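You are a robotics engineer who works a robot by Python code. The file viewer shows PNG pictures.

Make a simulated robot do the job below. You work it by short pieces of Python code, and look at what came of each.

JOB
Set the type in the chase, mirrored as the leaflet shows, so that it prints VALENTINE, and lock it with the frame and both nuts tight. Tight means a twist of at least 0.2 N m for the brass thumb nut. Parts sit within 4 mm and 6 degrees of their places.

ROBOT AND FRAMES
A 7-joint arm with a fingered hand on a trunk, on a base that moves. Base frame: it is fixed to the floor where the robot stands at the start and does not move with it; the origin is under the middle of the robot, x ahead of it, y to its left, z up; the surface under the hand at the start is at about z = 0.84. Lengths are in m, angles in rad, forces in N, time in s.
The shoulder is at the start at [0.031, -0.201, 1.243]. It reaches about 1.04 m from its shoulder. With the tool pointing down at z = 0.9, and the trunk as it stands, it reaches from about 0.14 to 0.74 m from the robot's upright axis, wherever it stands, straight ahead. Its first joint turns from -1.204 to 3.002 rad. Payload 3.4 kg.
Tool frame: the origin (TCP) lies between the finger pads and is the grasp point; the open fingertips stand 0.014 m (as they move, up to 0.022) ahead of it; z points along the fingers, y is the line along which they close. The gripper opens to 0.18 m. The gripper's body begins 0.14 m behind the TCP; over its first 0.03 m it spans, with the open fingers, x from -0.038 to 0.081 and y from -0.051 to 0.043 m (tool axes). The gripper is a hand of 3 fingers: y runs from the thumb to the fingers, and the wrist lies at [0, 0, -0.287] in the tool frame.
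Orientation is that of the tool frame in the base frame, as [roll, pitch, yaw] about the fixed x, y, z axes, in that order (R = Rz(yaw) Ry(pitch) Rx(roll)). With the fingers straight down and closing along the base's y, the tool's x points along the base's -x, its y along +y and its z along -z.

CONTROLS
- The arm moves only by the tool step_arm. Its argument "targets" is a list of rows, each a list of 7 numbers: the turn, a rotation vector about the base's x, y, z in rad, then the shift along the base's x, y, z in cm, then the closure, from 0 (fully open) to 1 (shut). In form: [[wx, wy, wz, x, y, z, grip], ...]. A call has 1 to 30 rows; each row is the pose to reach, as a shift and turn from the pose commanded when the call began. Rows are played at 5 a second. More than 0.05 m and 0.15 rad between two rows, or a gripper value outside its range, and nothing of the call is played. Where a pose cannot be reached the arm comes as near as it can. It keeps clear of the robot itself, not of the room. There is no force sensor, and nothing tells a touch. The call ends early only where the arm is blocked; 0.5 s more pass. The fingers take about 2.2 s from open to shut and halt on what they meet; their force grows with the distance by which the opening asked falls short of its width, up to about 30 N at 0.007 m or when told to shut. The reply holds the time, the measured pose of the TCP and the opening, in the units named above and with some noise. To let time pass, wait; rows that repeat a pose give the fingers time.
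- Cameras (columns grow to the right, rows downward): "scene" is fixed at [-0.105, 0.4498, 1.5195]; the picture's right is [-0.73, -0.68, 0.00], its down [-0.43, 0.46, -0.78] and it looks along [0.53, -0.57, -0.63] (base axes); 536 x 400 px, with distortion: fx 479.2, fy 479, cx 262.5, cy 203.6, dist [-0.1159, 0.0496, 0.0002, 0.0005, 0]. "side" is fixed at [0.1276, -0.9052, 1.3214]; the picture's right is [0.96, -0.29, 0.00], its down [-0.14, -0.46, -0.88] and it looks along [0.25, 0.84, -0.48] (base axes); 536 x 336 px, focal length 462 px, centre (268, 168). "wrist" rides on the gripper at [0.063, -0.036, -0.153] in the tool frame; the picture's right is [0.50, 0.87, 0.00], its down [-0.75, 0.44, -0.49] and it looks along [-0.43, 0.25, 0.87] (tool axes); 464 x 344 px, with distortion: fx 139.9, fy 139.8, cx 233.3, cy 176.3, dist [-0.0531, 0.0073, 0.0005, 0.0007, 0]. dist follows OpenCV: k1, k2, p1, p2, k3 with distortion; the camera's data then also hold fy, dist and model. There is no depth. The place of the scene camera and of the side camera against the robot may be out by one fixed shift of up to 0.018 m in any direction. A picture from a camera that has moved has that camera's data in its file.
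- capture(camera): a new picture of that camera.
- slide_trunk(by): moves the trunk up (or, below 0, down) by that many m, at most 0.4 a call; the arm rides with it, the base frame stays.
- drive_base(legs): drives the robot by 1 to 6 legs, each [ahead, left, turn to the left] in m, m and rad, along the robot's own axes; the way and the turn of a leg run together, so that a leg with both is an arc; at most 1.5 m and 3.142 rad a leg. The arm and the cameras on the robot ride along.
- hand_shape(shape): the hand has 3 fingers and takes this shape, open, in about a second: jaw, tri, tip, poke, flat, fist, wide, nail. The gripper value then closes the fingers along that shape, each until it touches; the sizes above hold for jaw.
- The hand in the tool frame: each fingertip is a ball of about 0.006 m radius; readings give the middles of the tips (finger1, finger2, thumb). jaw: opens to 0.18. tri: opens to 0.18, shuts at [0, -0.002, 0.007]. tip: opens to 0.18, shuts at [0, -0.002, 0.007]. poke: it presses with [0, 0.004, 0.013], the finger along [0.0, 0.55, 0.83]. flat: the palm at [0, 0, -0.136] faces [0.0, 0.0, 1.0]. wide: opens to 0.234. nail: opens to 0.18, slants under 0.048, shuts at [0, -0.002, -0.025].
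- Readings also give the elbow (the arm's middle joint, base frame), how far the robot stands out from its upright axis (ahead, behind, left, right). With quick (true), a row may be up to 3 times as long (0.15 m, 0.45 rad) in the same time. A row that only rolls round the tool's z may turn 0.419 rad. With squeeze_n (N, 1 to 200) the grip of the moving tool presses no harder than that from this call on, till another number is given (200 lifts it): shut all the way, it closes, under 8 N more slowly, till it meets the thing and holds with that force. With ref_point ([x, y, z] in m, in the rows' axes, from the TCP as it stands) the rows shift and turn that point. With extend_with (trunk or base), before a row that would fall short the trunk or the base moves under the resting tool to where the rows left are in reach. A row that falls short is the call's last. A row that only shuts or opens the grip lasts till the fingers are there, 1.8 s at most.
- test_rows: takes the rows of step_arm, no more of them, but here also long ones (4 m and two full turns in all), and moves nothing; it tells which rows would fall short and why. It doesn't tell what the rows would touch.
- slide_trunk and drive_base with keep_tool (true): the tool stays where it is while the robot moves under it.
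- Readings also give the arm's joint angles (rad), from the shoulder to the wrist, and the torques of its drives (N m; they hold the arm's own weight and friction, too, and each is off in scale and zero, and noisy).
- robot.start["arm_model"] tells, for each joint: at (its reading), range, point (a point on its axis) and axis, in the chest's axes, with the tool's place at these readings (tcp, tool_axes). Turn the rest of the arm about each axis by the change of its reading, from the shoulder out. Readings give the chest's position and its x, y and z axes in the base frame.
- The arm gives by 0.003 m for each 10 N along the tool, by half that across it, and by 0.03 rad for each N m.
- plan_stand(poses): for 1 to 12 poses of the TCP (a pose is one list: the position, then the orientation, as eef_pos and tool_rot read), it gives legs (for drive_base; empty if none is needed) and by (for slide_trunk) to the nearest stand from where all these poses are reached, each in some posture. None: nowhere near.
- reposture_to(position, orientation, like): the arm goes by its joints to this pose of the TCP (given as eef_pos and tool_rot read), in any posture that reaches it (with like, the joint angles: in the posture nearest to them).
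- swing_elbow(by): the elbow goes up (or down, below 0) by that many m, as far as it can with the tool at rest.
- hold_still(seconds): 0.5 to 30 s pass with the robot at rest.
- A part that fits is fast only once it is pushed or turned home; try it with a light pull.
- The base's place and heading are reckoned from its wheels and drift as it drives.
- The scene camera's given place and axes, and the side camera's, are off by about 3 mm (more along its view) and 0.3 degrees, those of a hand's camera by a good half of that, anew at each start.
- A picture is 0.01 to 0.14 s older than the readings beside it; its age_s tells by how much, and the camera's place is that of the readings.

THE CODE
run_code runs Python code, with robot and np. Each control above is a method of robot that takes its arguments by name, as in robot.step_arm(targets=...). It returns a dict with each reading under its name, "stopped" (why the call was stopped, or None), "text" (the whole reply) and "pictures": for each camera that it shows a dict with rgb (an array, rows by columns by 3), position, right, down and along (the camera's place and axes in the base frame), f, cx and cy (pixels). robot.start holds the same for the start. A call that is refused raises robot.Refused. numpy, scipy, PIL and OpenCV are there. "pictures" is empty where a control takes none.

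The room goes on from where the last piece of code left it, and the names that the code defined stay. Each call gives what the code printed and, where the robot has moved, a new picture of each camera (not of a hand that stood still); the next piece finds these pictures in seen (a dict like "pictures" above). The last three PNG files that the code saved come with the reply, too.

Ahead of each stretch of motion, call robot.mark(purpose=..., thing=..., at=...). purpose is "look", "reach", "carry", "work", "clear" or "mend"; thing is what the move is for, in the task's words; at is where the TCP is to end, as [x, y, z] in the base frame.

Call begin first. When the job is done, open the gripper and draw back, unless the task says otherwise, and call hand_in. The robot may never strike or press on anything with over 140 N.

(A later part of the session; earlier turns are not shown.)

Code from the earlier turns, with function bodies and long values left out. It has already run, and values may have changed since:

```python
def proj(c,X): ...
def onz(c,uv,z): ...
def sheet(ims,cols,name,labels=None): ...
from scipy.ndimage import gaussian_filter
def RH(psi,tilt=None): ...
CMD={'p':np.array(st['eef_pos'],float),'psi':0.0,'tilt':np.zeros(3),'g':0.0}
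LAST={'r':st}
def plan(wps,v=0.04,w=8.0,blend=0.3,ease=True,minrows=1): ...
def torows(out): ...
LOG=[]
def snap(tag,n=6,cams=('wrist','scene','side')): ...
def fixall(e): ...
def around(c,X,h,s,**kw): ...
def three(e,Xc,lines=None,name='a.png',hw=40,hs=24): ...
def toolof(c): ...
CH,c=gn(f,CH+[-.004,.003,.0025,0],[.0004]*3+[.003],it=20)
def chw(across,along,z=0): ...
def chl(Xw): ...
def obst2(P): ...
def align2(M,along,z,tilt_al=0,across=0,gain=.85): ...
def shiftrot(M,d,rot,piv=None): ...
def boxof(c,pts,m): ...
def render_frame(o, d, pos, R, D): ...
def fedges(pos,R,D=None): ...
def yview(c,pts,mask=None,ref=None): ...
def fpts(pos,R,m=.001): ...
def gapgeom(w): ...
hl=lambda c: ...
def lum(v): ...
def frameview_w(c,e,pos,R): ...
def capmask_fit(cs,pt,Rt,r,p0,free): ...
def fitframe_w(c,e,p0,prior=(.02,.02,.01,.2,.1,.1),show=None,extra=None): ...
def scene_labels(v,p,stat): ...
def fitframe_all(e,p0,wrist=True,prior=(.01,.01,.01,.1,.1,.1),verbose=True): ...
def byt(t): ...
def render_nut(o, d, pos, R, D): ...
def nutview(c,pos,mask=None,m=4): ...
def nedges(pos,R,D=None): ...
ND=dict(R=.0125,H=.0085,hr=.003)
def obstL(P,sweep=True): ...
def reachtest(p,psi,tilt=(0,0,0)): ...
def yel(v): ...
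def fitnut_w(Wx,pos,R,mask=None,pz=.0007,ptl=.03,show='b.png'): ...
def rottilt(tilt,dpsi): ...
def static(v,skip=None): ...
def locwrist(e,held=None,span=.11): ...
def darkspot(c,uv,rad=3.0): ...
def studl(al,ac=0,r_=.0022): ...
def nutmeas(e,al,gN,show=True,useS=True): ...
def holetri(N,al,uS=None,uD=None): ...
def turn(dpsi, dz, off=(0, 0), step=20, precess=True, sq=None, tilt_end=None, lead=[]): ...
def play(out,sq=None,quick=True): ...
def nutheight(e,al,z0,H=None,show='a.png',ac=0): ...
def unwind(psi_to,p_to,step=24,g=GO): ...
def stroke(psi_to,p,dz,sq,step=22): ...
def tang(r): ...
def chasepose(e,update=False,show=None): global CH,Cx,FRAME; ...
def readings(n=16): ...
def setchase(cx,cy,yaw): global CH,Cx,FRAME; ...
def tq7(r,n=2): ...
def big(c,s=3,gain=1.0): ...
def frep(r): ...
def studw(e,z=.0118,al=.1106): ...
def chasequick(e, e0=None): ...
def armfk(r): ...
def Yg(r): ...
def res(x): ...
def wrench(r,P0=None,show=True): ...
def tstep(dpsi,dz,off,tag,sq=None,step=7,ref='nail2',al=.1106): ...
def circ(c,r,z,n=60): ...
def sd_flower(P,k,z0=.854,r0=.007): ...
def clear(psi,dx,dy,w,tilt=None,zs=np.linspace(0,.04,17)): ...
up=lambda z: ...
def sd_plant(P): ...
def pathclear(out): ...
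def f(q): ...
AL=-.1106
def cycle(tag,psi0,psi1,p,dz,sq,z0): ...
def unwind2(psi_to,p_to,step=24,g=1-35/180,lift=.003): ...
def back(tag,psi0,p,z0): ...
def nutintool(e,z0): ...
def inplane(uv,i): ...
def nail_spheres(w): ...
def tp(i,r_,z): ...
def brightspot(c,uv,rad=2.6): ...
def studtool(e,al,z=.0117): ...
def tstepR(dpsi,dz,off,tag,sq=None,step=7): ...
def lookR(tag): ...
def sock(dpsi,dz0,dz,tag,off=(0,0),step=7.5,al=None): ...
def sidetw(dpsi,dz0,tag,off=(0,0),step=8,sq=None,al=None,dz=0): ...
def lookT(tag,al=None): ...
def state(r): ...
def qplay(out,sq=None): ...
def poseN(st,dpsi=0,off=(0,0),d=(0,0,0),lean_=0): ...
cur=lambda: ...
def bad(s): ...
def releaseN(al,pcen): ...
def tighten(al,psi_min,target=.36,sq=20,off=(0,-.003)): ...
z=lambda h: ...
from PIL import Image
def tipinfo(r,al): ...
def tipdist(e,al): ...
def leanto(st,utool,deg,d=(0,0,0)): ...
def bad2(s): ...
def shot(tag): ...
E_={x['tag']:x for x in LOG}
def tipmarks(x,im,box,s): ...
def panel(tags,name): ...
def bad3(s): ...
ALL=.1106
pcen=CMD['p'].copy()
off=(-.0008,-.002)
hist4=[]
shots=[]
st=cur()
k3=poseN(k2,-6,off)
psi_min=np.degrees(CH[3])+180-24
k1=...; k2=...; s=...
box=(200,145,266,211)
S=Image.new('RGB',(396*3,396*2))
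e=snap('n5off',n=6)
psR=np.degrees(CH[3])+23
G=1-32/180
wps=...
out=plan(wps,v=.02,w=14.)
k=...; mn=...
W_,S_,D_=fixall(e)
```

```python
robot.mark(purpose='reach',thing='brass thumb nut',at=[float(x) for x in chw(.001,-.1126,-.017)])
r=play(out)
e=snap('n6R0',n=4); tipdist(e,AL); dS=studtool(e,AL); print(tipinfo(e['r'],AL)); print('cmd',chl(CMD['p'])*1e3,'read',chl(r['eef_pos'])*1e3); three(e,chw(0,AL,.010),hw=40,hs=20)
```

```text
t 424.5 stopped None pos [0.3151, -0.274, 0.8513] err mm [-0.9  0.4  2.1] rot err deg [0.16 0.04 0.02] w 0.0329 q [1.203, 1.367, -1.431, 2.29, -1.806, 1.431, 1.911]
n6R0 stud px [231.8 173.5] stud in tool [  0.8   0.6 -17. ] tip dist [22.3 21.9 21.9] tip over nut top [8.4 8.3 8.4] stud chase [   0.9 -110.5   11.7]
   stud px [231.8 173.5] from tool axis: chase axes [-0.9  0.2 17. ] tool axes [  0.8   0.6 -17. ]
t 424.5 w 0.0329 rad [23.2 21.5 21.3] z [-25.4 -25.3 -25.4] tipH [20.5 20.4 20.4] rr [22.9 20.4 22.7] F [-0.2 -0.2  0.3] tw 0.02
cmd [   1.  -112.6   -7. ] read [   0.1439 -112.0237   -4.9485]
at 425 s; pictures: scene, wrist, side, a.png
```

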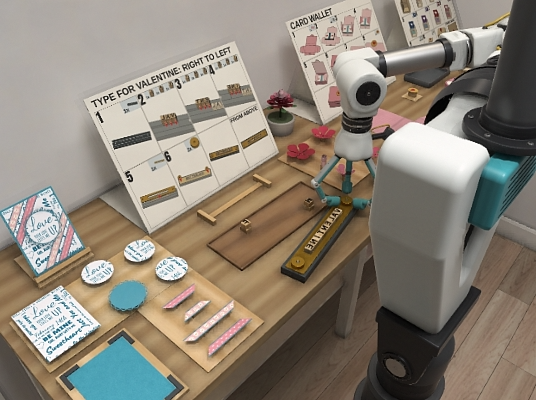

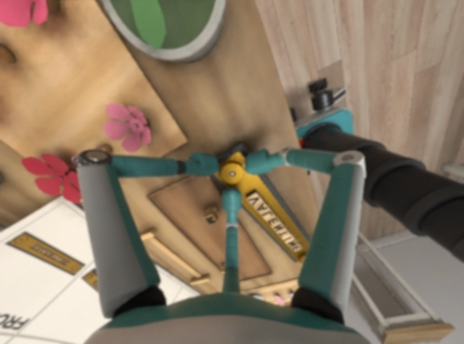

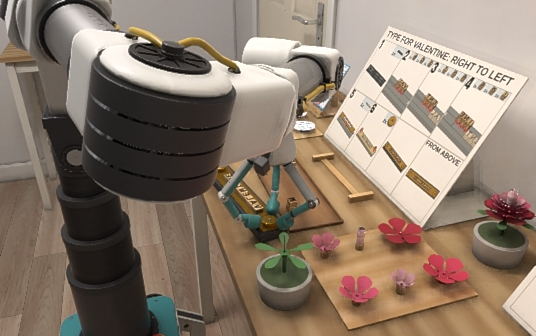

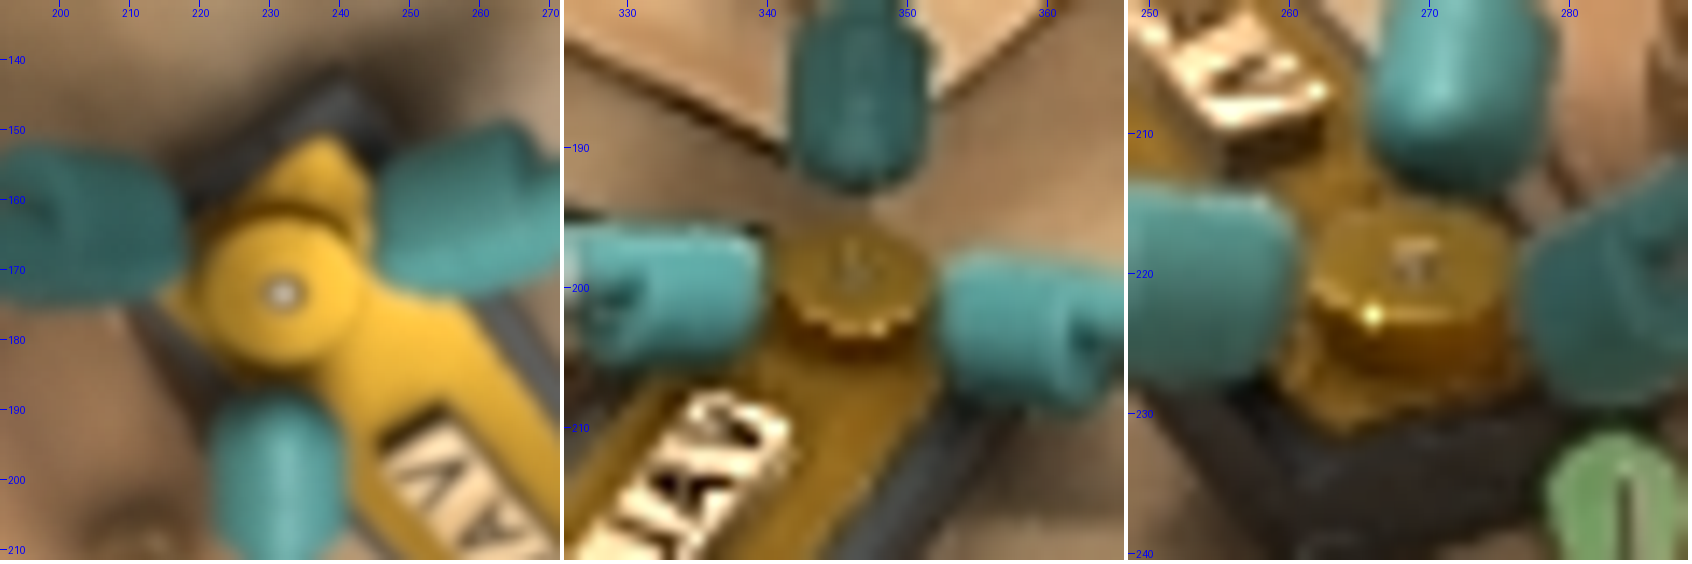

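```python
pc0=chw(.0001,-.1128,0); ps=CMD['psi']
s=qplay([np.r_[pc0+[0,0,h],ps,0,0,0,G] for h in(-.011,-.015,-.0174)])
print(tipinfo(LAST['r'],AL),'read',chl(LAST['r']['eef_pos'])*1e3)
if 1.2<s['F'][2]<6:
    robot.mark(purpose='work',thing='brass thumb nut',at=[float(x) for x in CMD['p']])
    k=poseN(cur(),lean_=-1.2,d=(0,0,-.0004)); k[7]=1-19/180
    s=qplay([k,k],sq=12)
    e=snap('n6R1',n=3); tipdist(e,AL); print(tipinfo(e['r'],AL)); three(e,chw(0,AL,.010),hw=40,hs=20)
```

```text
t 425.4 psi 34 tw 0.05 err 0.25 rad [21.2 21.7 21.3] tang [0.1 0.5 0.1] z [-25.  -25.  -25.4] F [-0.1 -0.4  3.3] h 11.4 w 0.0328
t 425.4 w 0.0328 rad [21.2 21.7 21.3] z [-25.  -25.  -25.4] tipH [11.2 11.3 11.6] rr [22.3 20.8 21.2] F [-0.1 -0.4  3.3] tw 0.05 read [  -1.1581 -110.8556  -13.7485]
t 426.4 psi 34 tw 0.00 err 0.08 rad [15.6 16.7 14.3] tang [-1.7  0.9 -0.2] z [-26.3 -26.6 -26.8] F [-1.5 -0.6  2.2] h 13.0 w 0.0216
n6R1 stud px [230.3 178.9] stud in tool [ -1.3  -0.1 -26.5] tip dist [16.9 15.7 14.2] tip over nut top [-0.2  0.1  0.3] stud chase [   0.4 -111.2   11.7]
t 426.4 w 0.0216 rad [15.6 16.7 14.3] z [-26.3 -26.6 -26.8] tipH [12.7 12.9 13.5] rr [16.6 14.8 15.7] F [-1.5 -0.6  2.2] tw 0.00
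at 426 s; pictures: scene, wrist, side, a.png
```

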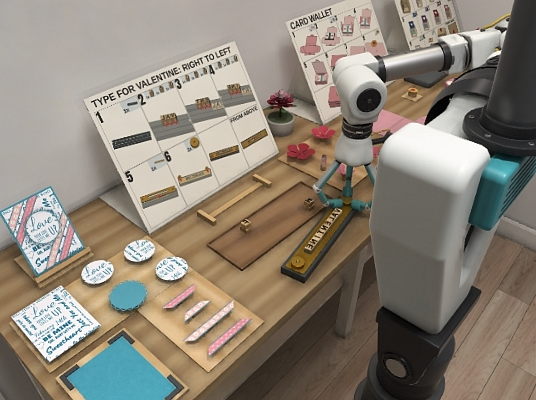

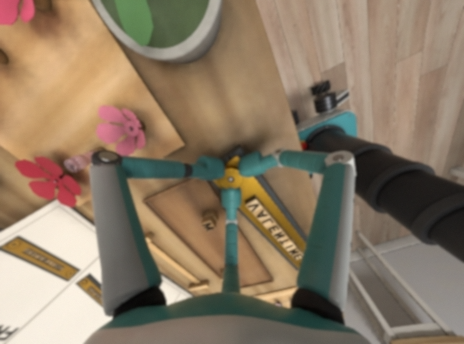

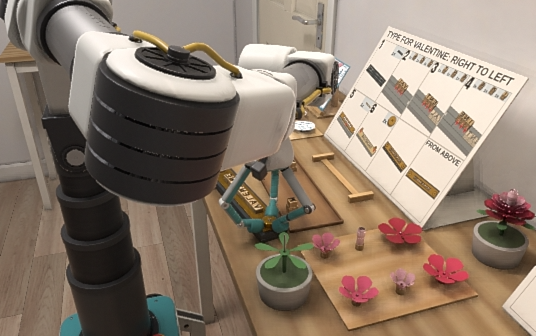

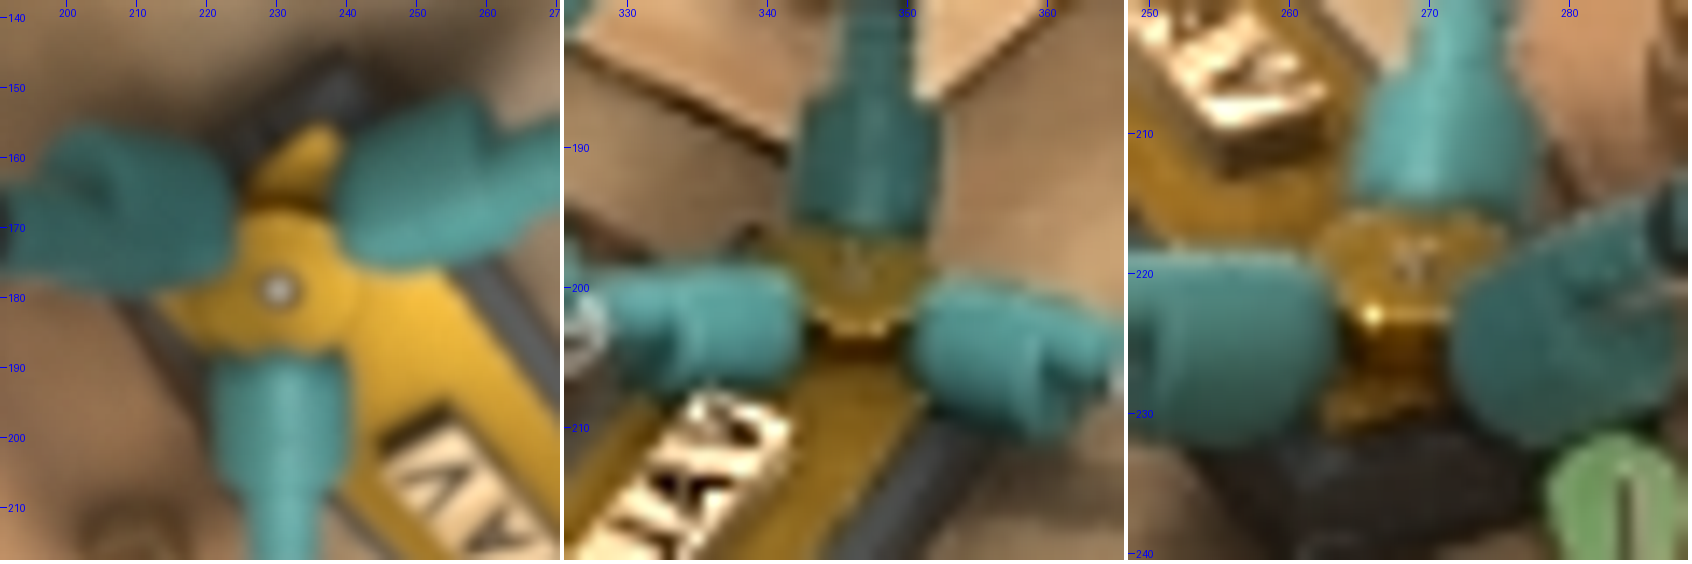

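```python
pcen=CMD['p'].copy(); off=(-.0008,-.002); hist5=[]; shots=[]
st=cur(); st[7]=1-15.5/180
k1=poseN(st,lean_=2.8,d=(0,0,-.0015)); k2=poseN(k1,-6,off); k3=poseN(k2,-6,off)
s=qplay([k1,k2,k3],sq=20); hist5.append(s); shots.append(shot('n6T0'))
psi_min=np.degrees(CH[3])-29.5
while not bad3(s) and s['tw']<.38 and CMD['psi']-8>=psi_min:
    F=RH(CMD['psi'])@np.r_[s['F'][:2],0]; n=np.linalg.norm(F); sh=-F/n*max(0,n-3)*.00022 if n>3 else np.zeros(3)
    k1=poseN(cur(),-4,off,d=sh*.5); k2=poseN(k1,-4,off,d=sh*.5); s=qplay([k1,k2]); hist5.append(s); shots.append(shot('n6T%d'%len(shots)))
robot.mark(purpose='clear',thing='brass thumb nut',at=[float(x) for x in pcen+[0,0,.024]])
releaseN(AL,pcen)
for x in shots:
    try: tipdist(x,AL)
    except Exception as ex: print(ex)
box=(200,145,266,211); S=Image.new('RGB',(396*3,396*2))
for i,x in enumerate(shots[:6]):
    im=Image.fromarray(np.clip(np.asarray(x['wrist']['rgb']),0,255).astype(np.uint8)).crop(box).resize((396,396),Image.BICUBIC); S.paste(tipmarks(x,im,box,6),(396*(i%3),396*(i//3)))
S.save('/tmp/a.png')
```

```text
t 427.6 psi 22 tw -0.02 err 0.04 rad [10.8 15.2 11.6] tang [-2.4 -3.2  0.4] z [-28.  -26.9 -30.6] F [-2.2  3.5  4.8] h 11.8 w 0.0186
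t 428.9 psi 14 tw -0.02 err 0.14 rad [13.6 15.2 12.9] tang [-2.2 -1.9  0. ] z [-25.6 -25.5 -27.3] F [-1.7  1.3  7.5] h 11.2 w 0.0171
t 430.1 psi 6 tw 0.02 err 0.17 rad [11.5 15.6 10.9] tang [-1.9 -1.4  0.5] z [-25.7 -25.9 -28.4] F [-4.   2.7  9.4] h 11.6 w 0.0163
t 431.6 psi -2 tw 0.00 err -0.14 rad [11.2 16.3 11.6] tang [-1.2 -0.8  0.3] z [-26.1 -26.2 -28.1] F [-1.9  1.5 10.5] h 12.4 w 0.0172
t 432.6 psi -10 tw -0.02 err 0.35 rad [10.5 16.3 10.8] tang [-1.6 -0.8 -0.3] z [-27.  -26.2 -27.7] F [-2.2 -0.2  5.9] h 12.1 w 0.0167
t 434.0 psi -18 tw 0.07 err 0.04 rad [11.2 14.9 10.8] tang [-1.7 -3.4 -0.3] z [-26.7 -26.3 -27.7] F [-0.7  0.9  7.9] h 10.7 w 0.0171
t 435.4 psi -18 tw 0.19 err 0.27 rad [14.1 18.3 22.1] tang [ 0.4 -6.1  0. ] z [-28.1 -27.9 -25.4] F [ -1.    2.3 -14.6] h 28.2 w 0.0303
n6T0 stud px [232.9 181.5] stud in tool [ -1.2   3.1 -29.1] tip dist [11.8 12.7 14.8] tip over nut top [-1.1 -2.2  1.5] stud chase [   1.6 -110.6   11.7]
n6T1 stud px [232.5 180.8] stud in tool [ -1.8   2.9 -27.1] tip dist [14.8 12.2 15.9] tip over nut top [-1.5 -1.6  0.2] stud chase [   2.2 -108.7   11.7]
n6T2 stud px [232.1 181.4] stud in tool [ -2.1   2.6 -28.1] tip dist [13.1 12.5 13.8] tip over nut top [-2.4 -2.2  0.3] stud chase [   1.3 -109.1   11.7]
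n6T3 stud px [231.7 181.5] stud in tool [ -2.7   2.5 -27.6] tip dist [13.2 12.7 14.4] tip over nut top [-1.5 -1.4  0.5] stud chase [   2.9 -109.8   11.7]
n6T4 stud px [232.6 181.7] stud in tool [ -1.6   2.9 -29.1] tip dist [11.6 13.4 13.8] tip over nut top [-2.1 -2.9 -1.4] stud chase [   1.6 -110.    11.7]
n6T5 stud px [220.9 172.6] stud in tool [  1.  -12.5 -27.3] tip dist [19.2 25.9  2.1] tip over nut top [-0.6 -1.   0.4] stud chase [  -5.2 -119.7   11.7]
at 435 s; pictures: scene, wrist, side, a.png
```

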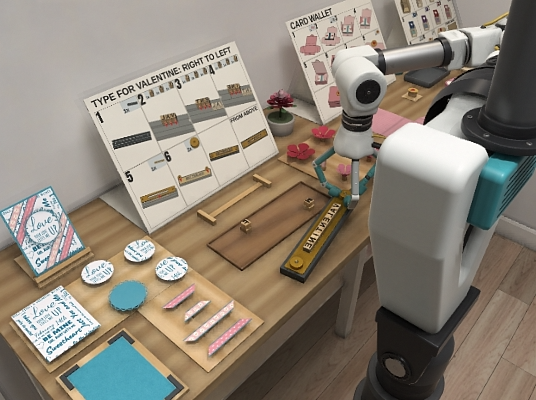

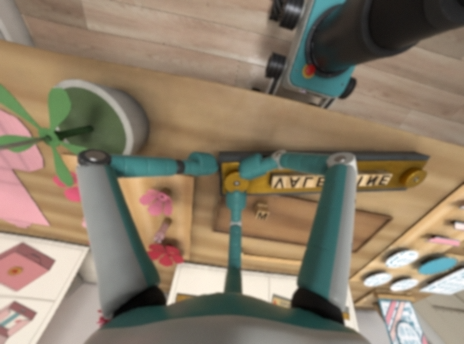

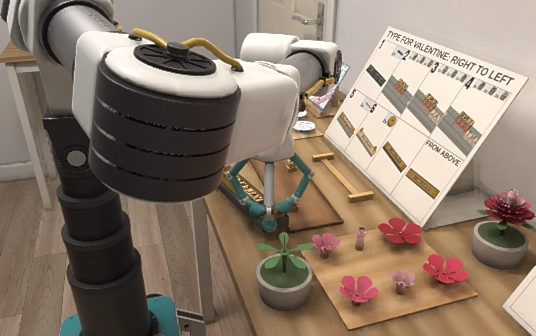

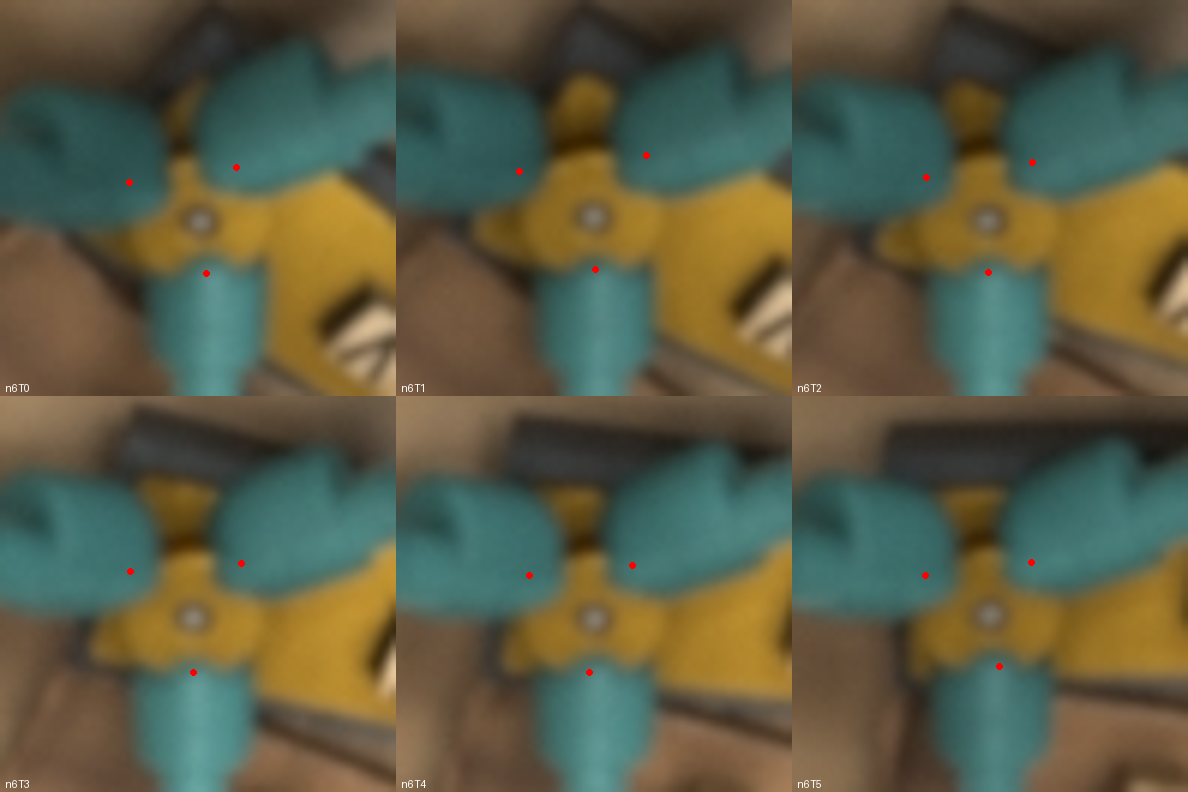

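```python
e=snap('n6stuck',n=4); print(LAST['r']['text']); print(CMD, chl(CMD['p'])*1e3)
W_,S_,D_=fixall(e)
sheet([around(W_,chw(0,AL,.028),45,6,gain=1.3),around(S_,chw(0,AL+.02,.02),34,8,gain=1.4),around(D_,chw(0,AL,.02),34,8,gain=1.4)],3,'a.png')
sheet([around(S_,chw(0,0,.01),70,6,gain=1.3),around(D_,chw(0,-.03,.01),70,6,gain=1.3)],2,'b.png')
```

```text
time_s: 435.4
eef_pos: [0.3153, -0.2769, 0.8573]
tool_rot: [-3.119, 0.007, 2.831]
width: 0.0303
shape: nail
fingertips: [[0.012, 0.0074, -0.0281], [-0.0128, 0.0144, -0.0279], [0.0, -0.0221, -0.0254]]
joint angles: [1.211, 1.358, -1.415, 2.306, -1.81, 1.475, 2.838]
joint torques: [14.46, 6.12, 11.01, 3.28, 1.54, -0.59, 0.1]
elbow: [0.1367, -0.5706, 1.1955]
joints allow a turn about the tool's z of: [0.175, -5.76]
trunk travel left (down, up): [-0.345, 0.197]
robot x, y, heading: [0.0033, -0.0033, 0.0]
stands out: [0.419, 0.256, 0.238, 0.651]
chest position: [0.0141, -0.0075, 1.2364]
chest axes: [[0.9991, 0.0003, -0.0426], [0.0, 1.0, 0.0059], [0.0426, -0.0059, 0.9991]]
{'p': array([ 0.3155, -0.2752,  0.8607]), 'psi': np.float64(-18.06623827272624), 'tilt': array([ 0., -0.,  0.]), 'g': np.float64(0.8055555555555556)} [   0.3161 -113.3091    4.4627]
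at 435 s; pictures: a.png, b.png
```

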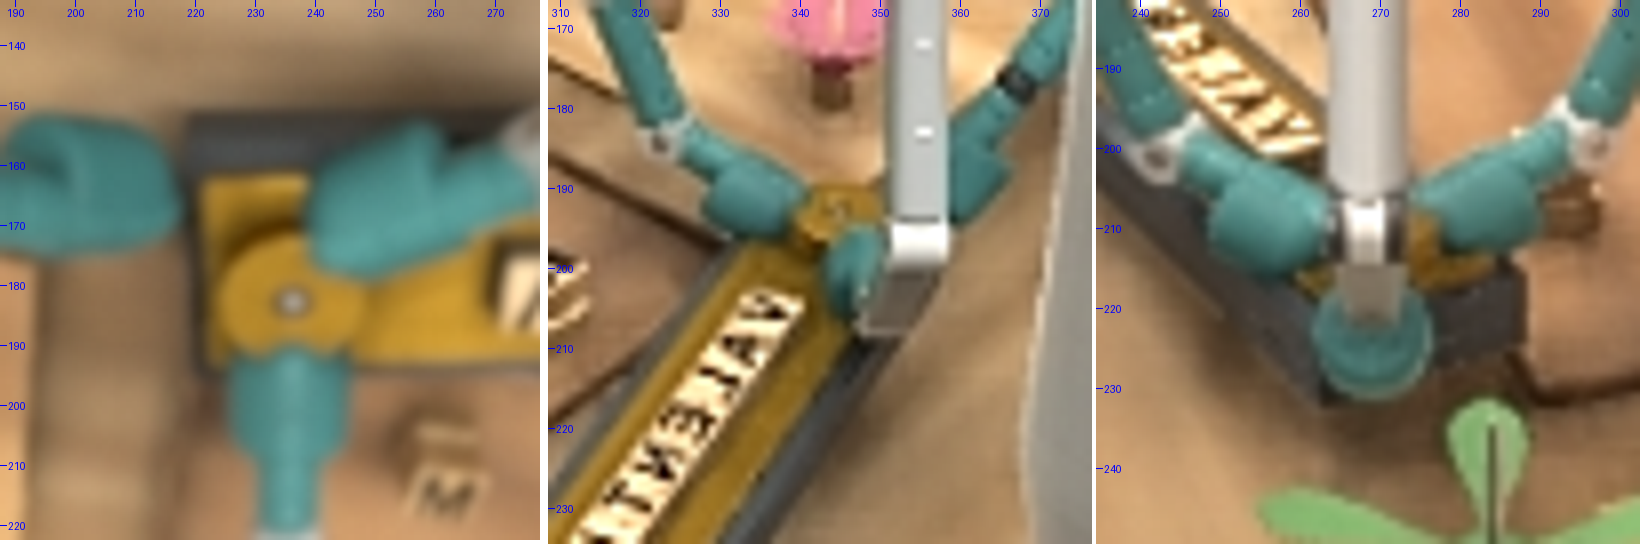

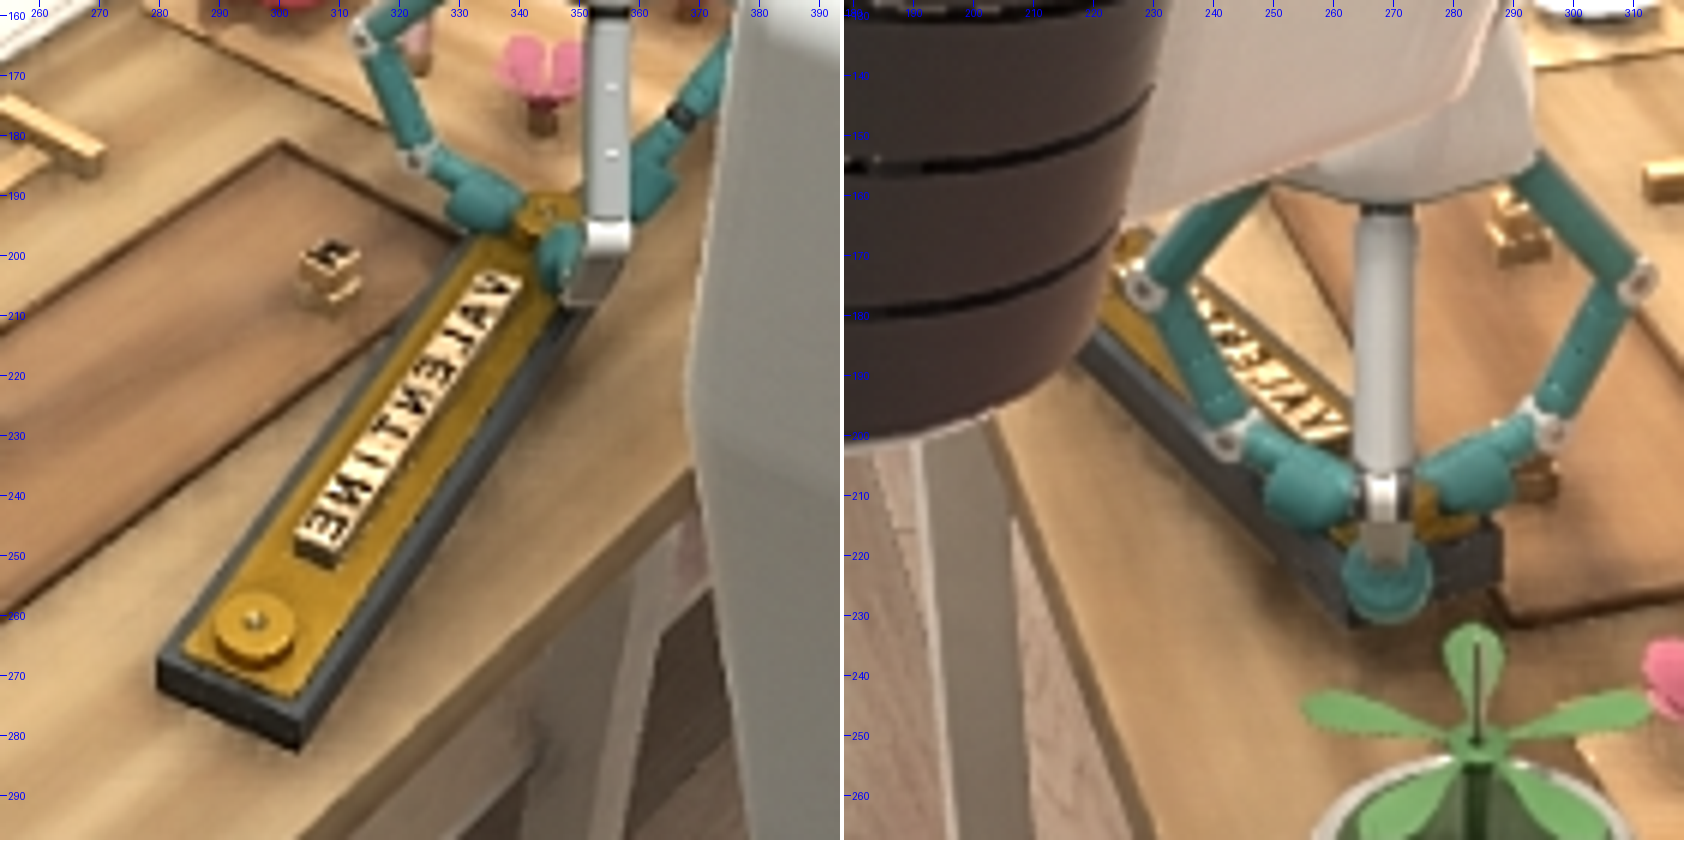

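```python
def rayof(c,uv):
    P=onz(c,np.array(uv,float),0.8); d=P-c['position']; return c['position'],d/np.linalg.norm(d)
def tri2(rs):
    A=sum(np.eye(3)-np.outer(d,d) for o,d in rs); b=sum((np.eye(3)-np.outer(d,d))@o for o,d in rs); return np.linalg.solve(A,b)
uv=brightspot(W_,(236,183)); X=tri2([rayof(W_,uv),rayof(S_,(344.6,192.6))]); pt_,Rt_=toolof(W_)
print(uv,'stud chase',(chl(X)*1e3).round(1),'in tool',(Rt_.T@(X-pt_)*1e3).round(1),'tcp',(chl(pt_)*1e3).round(1))
print('left stud',(chl(onz(S_,np.array([296.,261.]),CH[2]+.0117))*1e3).round(1), 'before',proj(S_,chw(0,ALL,.0117)))
print(tipinfo(LAST['r'],AL))
```

```text
[236.4053 182.9143] stud chase [   3.9 -106.5   31.1] in tool [ -0.7   7.  -29.8] tcp [  -0.2 -113.     1.4]
left stud [  2.6 112.1  11.7] before [297.5882 261.0444]
t 435.4 w 0.0303 rad [14.1 18.3 22.1] z [-28.1 -27.9 -25.4] tipH [28.9 28.7 26.9] rr [11.1 18.3 25.5] F [ -1.    2.3 -14.6] tw 0.19
at 435 s; pictures: none, as the robot has not moved
```

```python
ps=CMD['psi']; c0=chl(CMD['p']); G35=1-35/180
c1=np.array([c0[0]-.004,c0[1]-.002,-.0155])
robot.mark(purpose='mend',thing='chase',at=[float(x) for x in chw(*c1)])
rows=[np.r_[chw(*(c0+(c1-c0)*np.array([min(1,f*1.4),f,f]))),ps,0,0,0,G35] for f in (.15,.35,.55,.72,.85,.94,1)]
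s=qplay(rows)
e=snap('n6down',n=3); print(tipinfo(e['r'],AL))
W_,S_,D_=fixall(e)
sheet([around(W_,chw(0,AL,.012),45,6,gain=1.3),around(S_,chw(0,AL+.02,.01),34,8,gain=1.4),around(D_,chw(0,AL,.01),34,8,gain=1.4)],3,'a.png')
```

```text
t 437.4 psi -18 tw -0.03 err 0.10 rad [19.9 27.7 24.5] tang [ 1.1 -0.6 -0.4] z [-25.7 -24.  -25. ] F [ 2.1 -1.2  0.9] h 11.5 w 0.0344
t 437.4 w 0.0344 rad [19.9 27.7 24.5] z [-25.7 -24.  -25. ] tipH [12.3 10.6 11.5] rr [20.  24.4 28. ] F [ 2.1 -1.2  0.9] tw -0.03
at 437 s; pictures: scene, wrist, side, a.png
```

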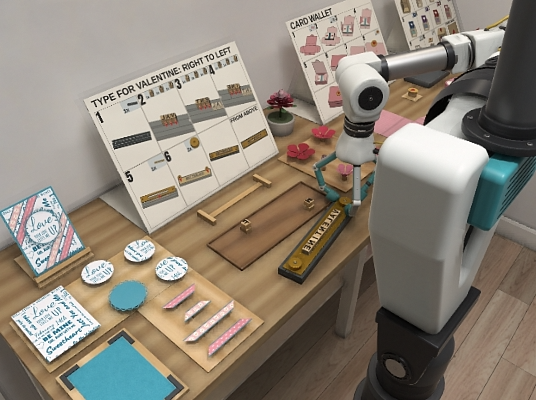

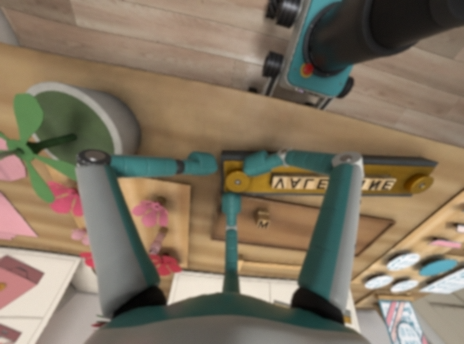

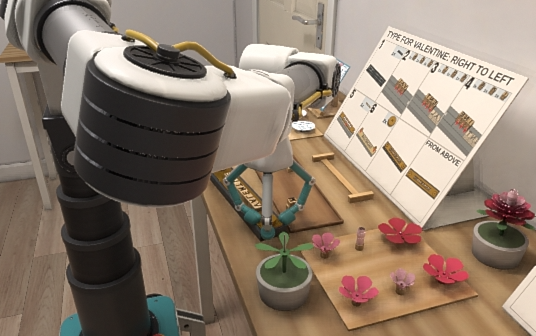

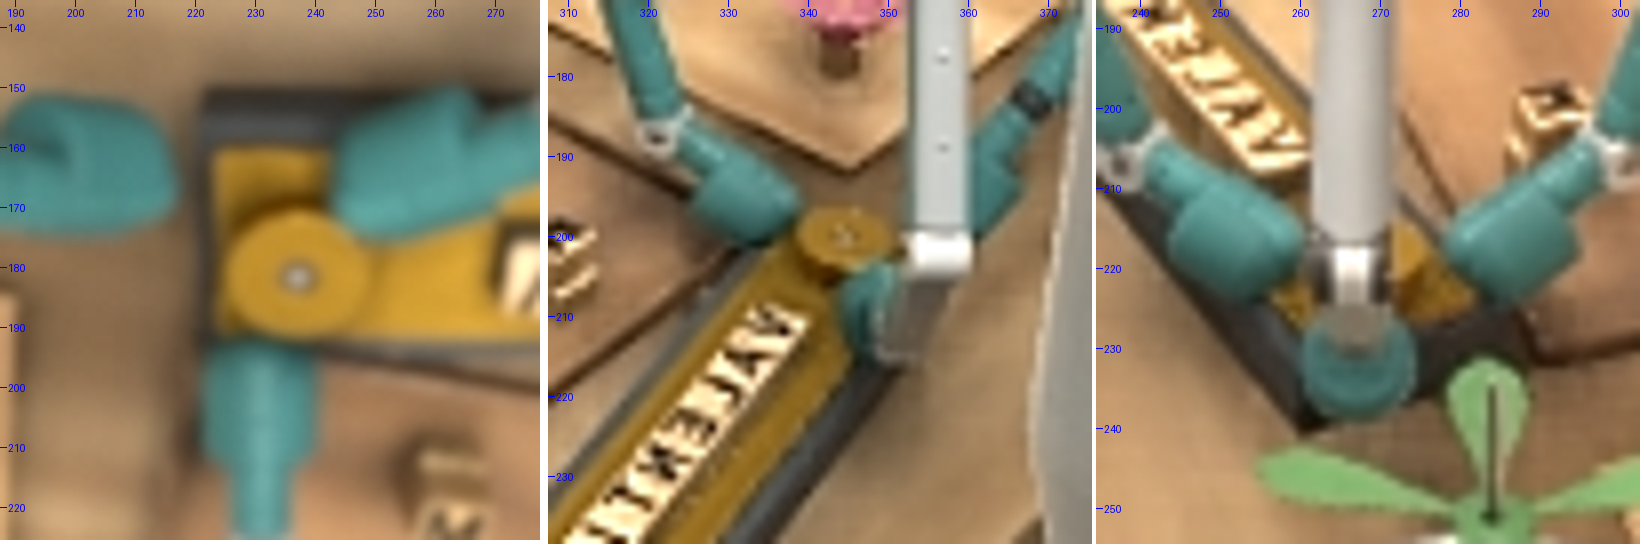

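```python
tipdist(e,AL)
p=CMD['p'].copy(); G46=1-46/180; dxy=RH(ps)@np.array([.0005,.004,0])
robot.mark(purpose='clear',thing='brass thumb nut',at=[float(x) for x in p+dxy+[0,0,.022]])
s=qplay([np.r_[p+dxy*.3,ps,0,0,0,G46],np.r_[p+dxy*.7+[0,0,.002],ps,0,0,0,G46],np.r_[p+dxy+[0,0,.006],ps,0,0,0,G46]])
if abs(s['F'][2])<3.5 and s['rad'].min()>25:
    s=qplay([np.r_[p+dxy+[0,0,h],ps,0,0,0,G46] for h in (.014,.022)])
e=snap('n6free',n=6); chasepose(e)
three(e,chw(0,AL,.010),hw=40,hs=20)
```

```text
n6down stud px [237.2 181.8] stud in tool [ -1.2   8.5 -25.3] tip dist [18.1 23.2 33. ] tip over nut top [ 0.4 -1.3 -0.3] stud chase [   1.4 -106.3   11.7]
t 438.5 psi -18 tw 0.01 err 0.10 rad [29.9 30.9 30.3] tang [-0.2 -0.5 -0.3] z [-24.4 -25.4 -25.5] F [-0.1 -0.1 -2.3] h 15.8 w 0.0462
t 439.3 psi -18 tw 0.03 err 0.10 rad [29.9 30.9 30.3] tang [-0.2 -0.5 -0.3] z [-24.4 -25.4 -25.5] F [-0.1 -0.2 -2.7] h 33.8 w 0.0462
chase: left stud [ 2.8 -0.4] right stud [ 1.3 -0.3] yaw -0.39 35.1
at 439 s; pictures: scene, wrist, side, a.png
```

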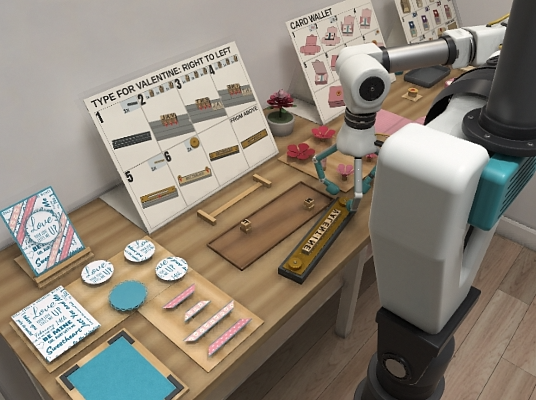

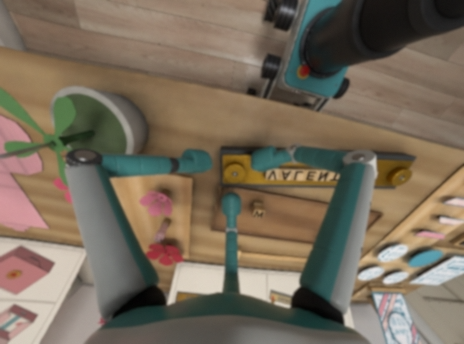

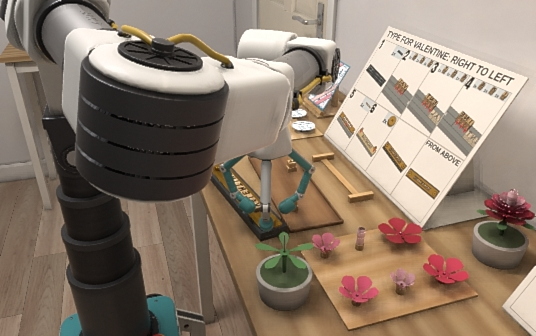

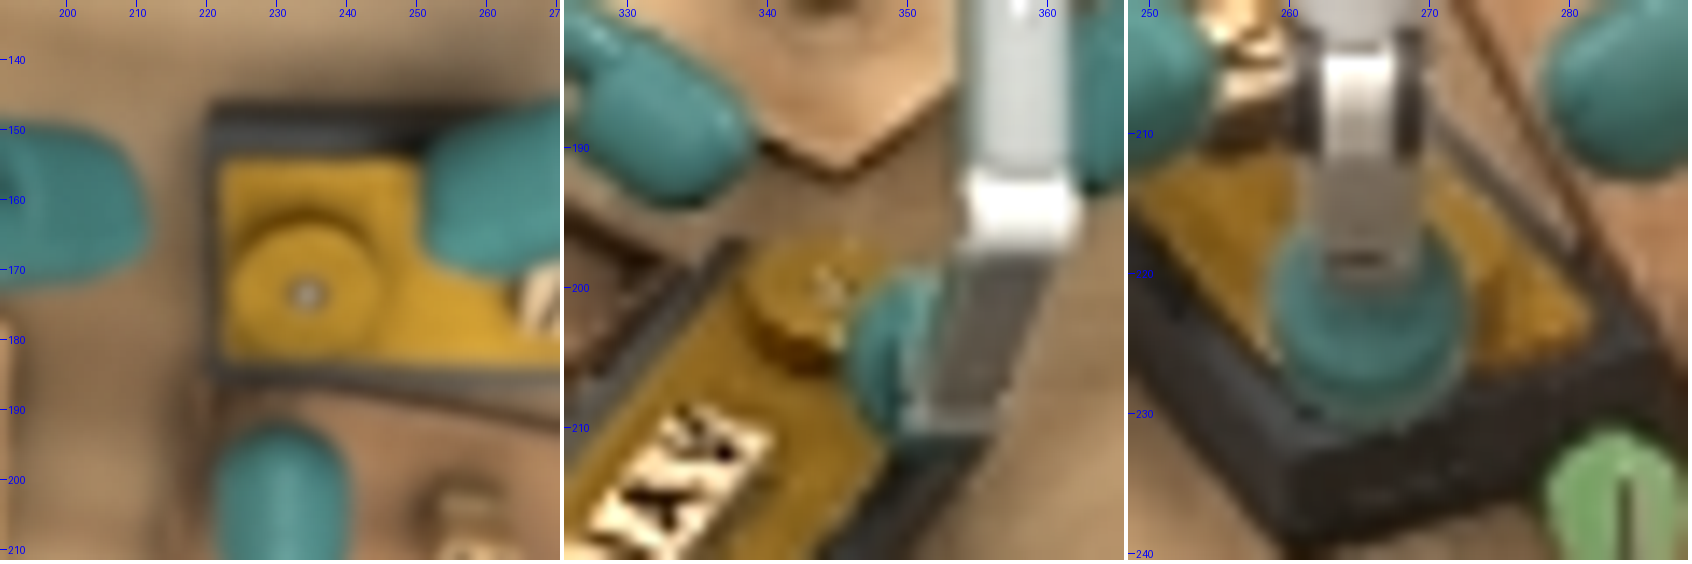

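```python
from scipy.ndimage import map_coordinates, gaussian_filter1d
def rimfit(x,uv0=None,al=None,span=42,zt=.0117):
    W_=fixall(x)[0]; pt_,Rt_=toolof(W_); im=np.asarray(W_['rgb'],np.float32); L=im[...,:2].mean(2)
    if uv0 is None:
        t=(CH[2]+zt-pt_[2])/Rt_[2,2]; uv0=proj(W_,pt_+Rt_[:,2]*t); a_=gaussian_filter(im[...,2]/(im[...,0]+1),1.2)-gaussian_filter(im[...,2]/(im[...,0]+1),4); u0,v0=uv0.round().astype(int)
        sub=a_[v0-5:v0+6,u0-5:u0+6]; j=np.unravel_index(sub.argmax(),sub.shape); uv0=(u0-5+j[1],v0-5+j[0])
    uv=brightspot(W_,uv0); P=onz(W_,uv,CH[2]+zt); d=W_['position']-P; tn=np.hypot(d[0],d[1])/d[2]; a0=np.arctan2(d[1],d[0]); rs=np.arange(.008,.019,.0001); out=[]; dk=[]
    for a in np.radians(np.linspace(-span,span,13)):
        Q=P+rs[:,None]*[np.cos(a0+a),np.sin(a0+a),0]; U=np.array([proj(W_,q) for q in Q]); pr=map_coordinates(L,[U[:,1],U[:,0]],order=3,mode='nearest')
        g=np.gradient(gaussian_filter1d(pr,3)); i=np.argmin(g[:75]); out.append(rs[i]); j=i+np.argmin(pr[i:i+40]); dk.append(rs[j])
    out=np.array(out)*1e3; dk=np.array(dk)*1e3
    return uv,tn,np.median(out[3:10]),out.std(),np.median(dk[3:10])
from scipy.ndimage import gaussian_filter
E_={x['tag']:x for x in LOG}
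for t in ['backL1','offL','lowL','nailL1','nailL2','nailL3','relNL','n5L0','n5off','turnR2b','turnR3b','turnR4b','nailR0','nailR1','nailR4','offR','rimR0','finR0','offR2','n2R0','n2R1','n2R3','n3R0','n3off','n4R0','n4off','n6R0','n6free']:
    try:
        uv,tn,r_,sd,dk=rimfit(E_[t]); print('%-8s'%t,uv.round(1),'tan %.2f rim %.2f sd %.2f dark %.2f'%(tn,r_,sd,dk))
    except Exception as ex: print(t,ex)
print(ND)
```

```text
backL1   [231.7 164.4] tan 0.46 rim 11.10 sd 0.11 dark 13.10
offL     [224.6 164.8] tan 0.46 rim 12.70 sd 2.59 dark 15.30
lowL     [231.  165.1] tan 0.46 rim 12.70 sd 0.19 dark 14.50
nailL1   [230.9 177. ] tan 0.58 rim 13.20 sd 0.27 dark 14.90
nailL2   [230.5 178.2] tan 0.59 rim 13.10 sd 0.31 dark 15.00
nailL3   [230.7 177.9] tan 0.58 rim 13.20 sd 0.28 dark 15.00
relNL    [217.1 153.5] tan 0.39 rim 12.20 sd 0.20 dark 13.90
n5L0     [231.  174.1] tan 0.55 rim 13.20 sd 0.23 dark 15.00
n5off    [231.5 169.8] tan 0.51 rim 12.90 sd 0.17 dark 14.50
turnR2b  [233.4 164.4] tan 0.46 rim 12.10 sd 0.19 dark 14.10
turnR3b  [231.  165.2] tan 0.46 rim 12.30 sd 0.09 dark 14.30
turnR4b  [232.  164.5] tan 0.46 rim 12.80 sd 0.21 dark 14.80
nailR0   [236.9 162.2] tan 0.45 rim 8.30 sd 3.48 dark 8.70
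nailR1   [230.2 175.9] tan 0.57 rim 12.90 sd 0.09 dark 14.70
nailR4   [225.4 181.6] tan 0.62 rim 13.10 sd 0.17 dark 15.30
offR     [226.1 157.7] tan 0.41 rim 10.20 sd 2.88 dark 13.70
rimR0    [231.9 163.6] tan 0.45 rim 12.60 sd 0.22 dark 14.60
finR0    [231.8 164.8] tan 0.46 rim 12.50 sd 0.20 dark 14.20
code224:12: RuntimeWarning: invalid value encountered in divide
  bg=np.median(a[(rr>4)&(rr<6)]); w=np.clip(a-bg-.03,0,None)*(rr<4); uv=np.array([(w*xx).sum(),(w*yy).sum()])/w.sum()
offR2 cannot convert float NaN to integer
n2R0     [231.9 174.3] tan 0.54 rim 12.90 sd 0.12 dark 14.70
n2R1     [230.7 178.4] tan 0.59 rim 13.00 sd 0.16 dark 15.00
n2R3     [230.6 170.7] tan 0.52 rim 12.90 sd 0.13 dark 14.70
n3R0     [231.5 176.4] tan 0.57 rim 12.80 sd 0.12 dark 14.60
n3off    [230.  169.7] tan 0.51 rim 12.80 sd 0.87 dark 14.70
n4R0     [230.8 175. ] tan 0.55 rim 12.90 sd 0.11 dark 14.70
n4off    [231.9 168.7] tan 0.50 rim 13.40 sd 0.22 dark 15.10
n6R0     [231.8 173.5] tan 0.54 rim 13.00 sd 0.20 dark 14.90
n6free   [234.5 173.7] tan 0.54 rim 13.20 sd 0.19 dark 15.00
{'R': 0.0125, 'H': 0.0085, 'hr': 0.003}
at 439 s; pictures: none, as the robot has not moved
```

```python
from PIL import ImageDraw
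def big(x,cam,c,h,sc,gain=1.35):
    W_,S_,D_=fixall(x); pt_,Rt_=toolof(W_); C={'w':W_,'s':S_,'d':D_}[cam]; u,v=c; box=(u-h,v-int(h*.7),u+h,v+int(h*.7))
    im=Image.fromarray(np.clip(np.asarray(C['rgb'])*gain,0,255).astype(np.uint8)).crop(box).resize(((box[2]-box[0])*sc,(box[3]-box[1])*sc),Image.LANCZOS); d=ImageDraw.Draw(im)
    for f in x['r']['fingertips']:
        P=pt_+Rt_@np.array(f); uu,vv=proj(C,P); X=(uu+.5-box[0])*sc; Y=(vv+.5-box[1])*sc; r_=C['f']*.006/((P-C['position'])@np.array(C['along']))*sc
        d.ellipse([X-2,Y-2,X+2,Y+2],fill=(255,0,0)); d.ellipse([X-r_,Y-r_,X+r_,Y+r_],outline=(255,0,0))
    d.text((3,3),x['tag'],fill=(255,255,255)); return im
ims=[big(E_['n6free'],'d',(266,212),34,12),big(E_['n6stuck'],'d',(268,212),34,12),big(E_['n6free'],'s',(340,195),34,12),big(E_['n6stuck'],'s',(340,195),34,12)]
S=Image.new('RGB',(ims[0].size[0]*2,ims[0].size[1]*2))
for i,im in enumerate(ims): S.paste(im,(ims[0].size[0]*(i%2),ims[0].size[1]*(i//2)))
S.save('/tmp/a.png')
```

```text
at 439 s; pictures: a.png
```

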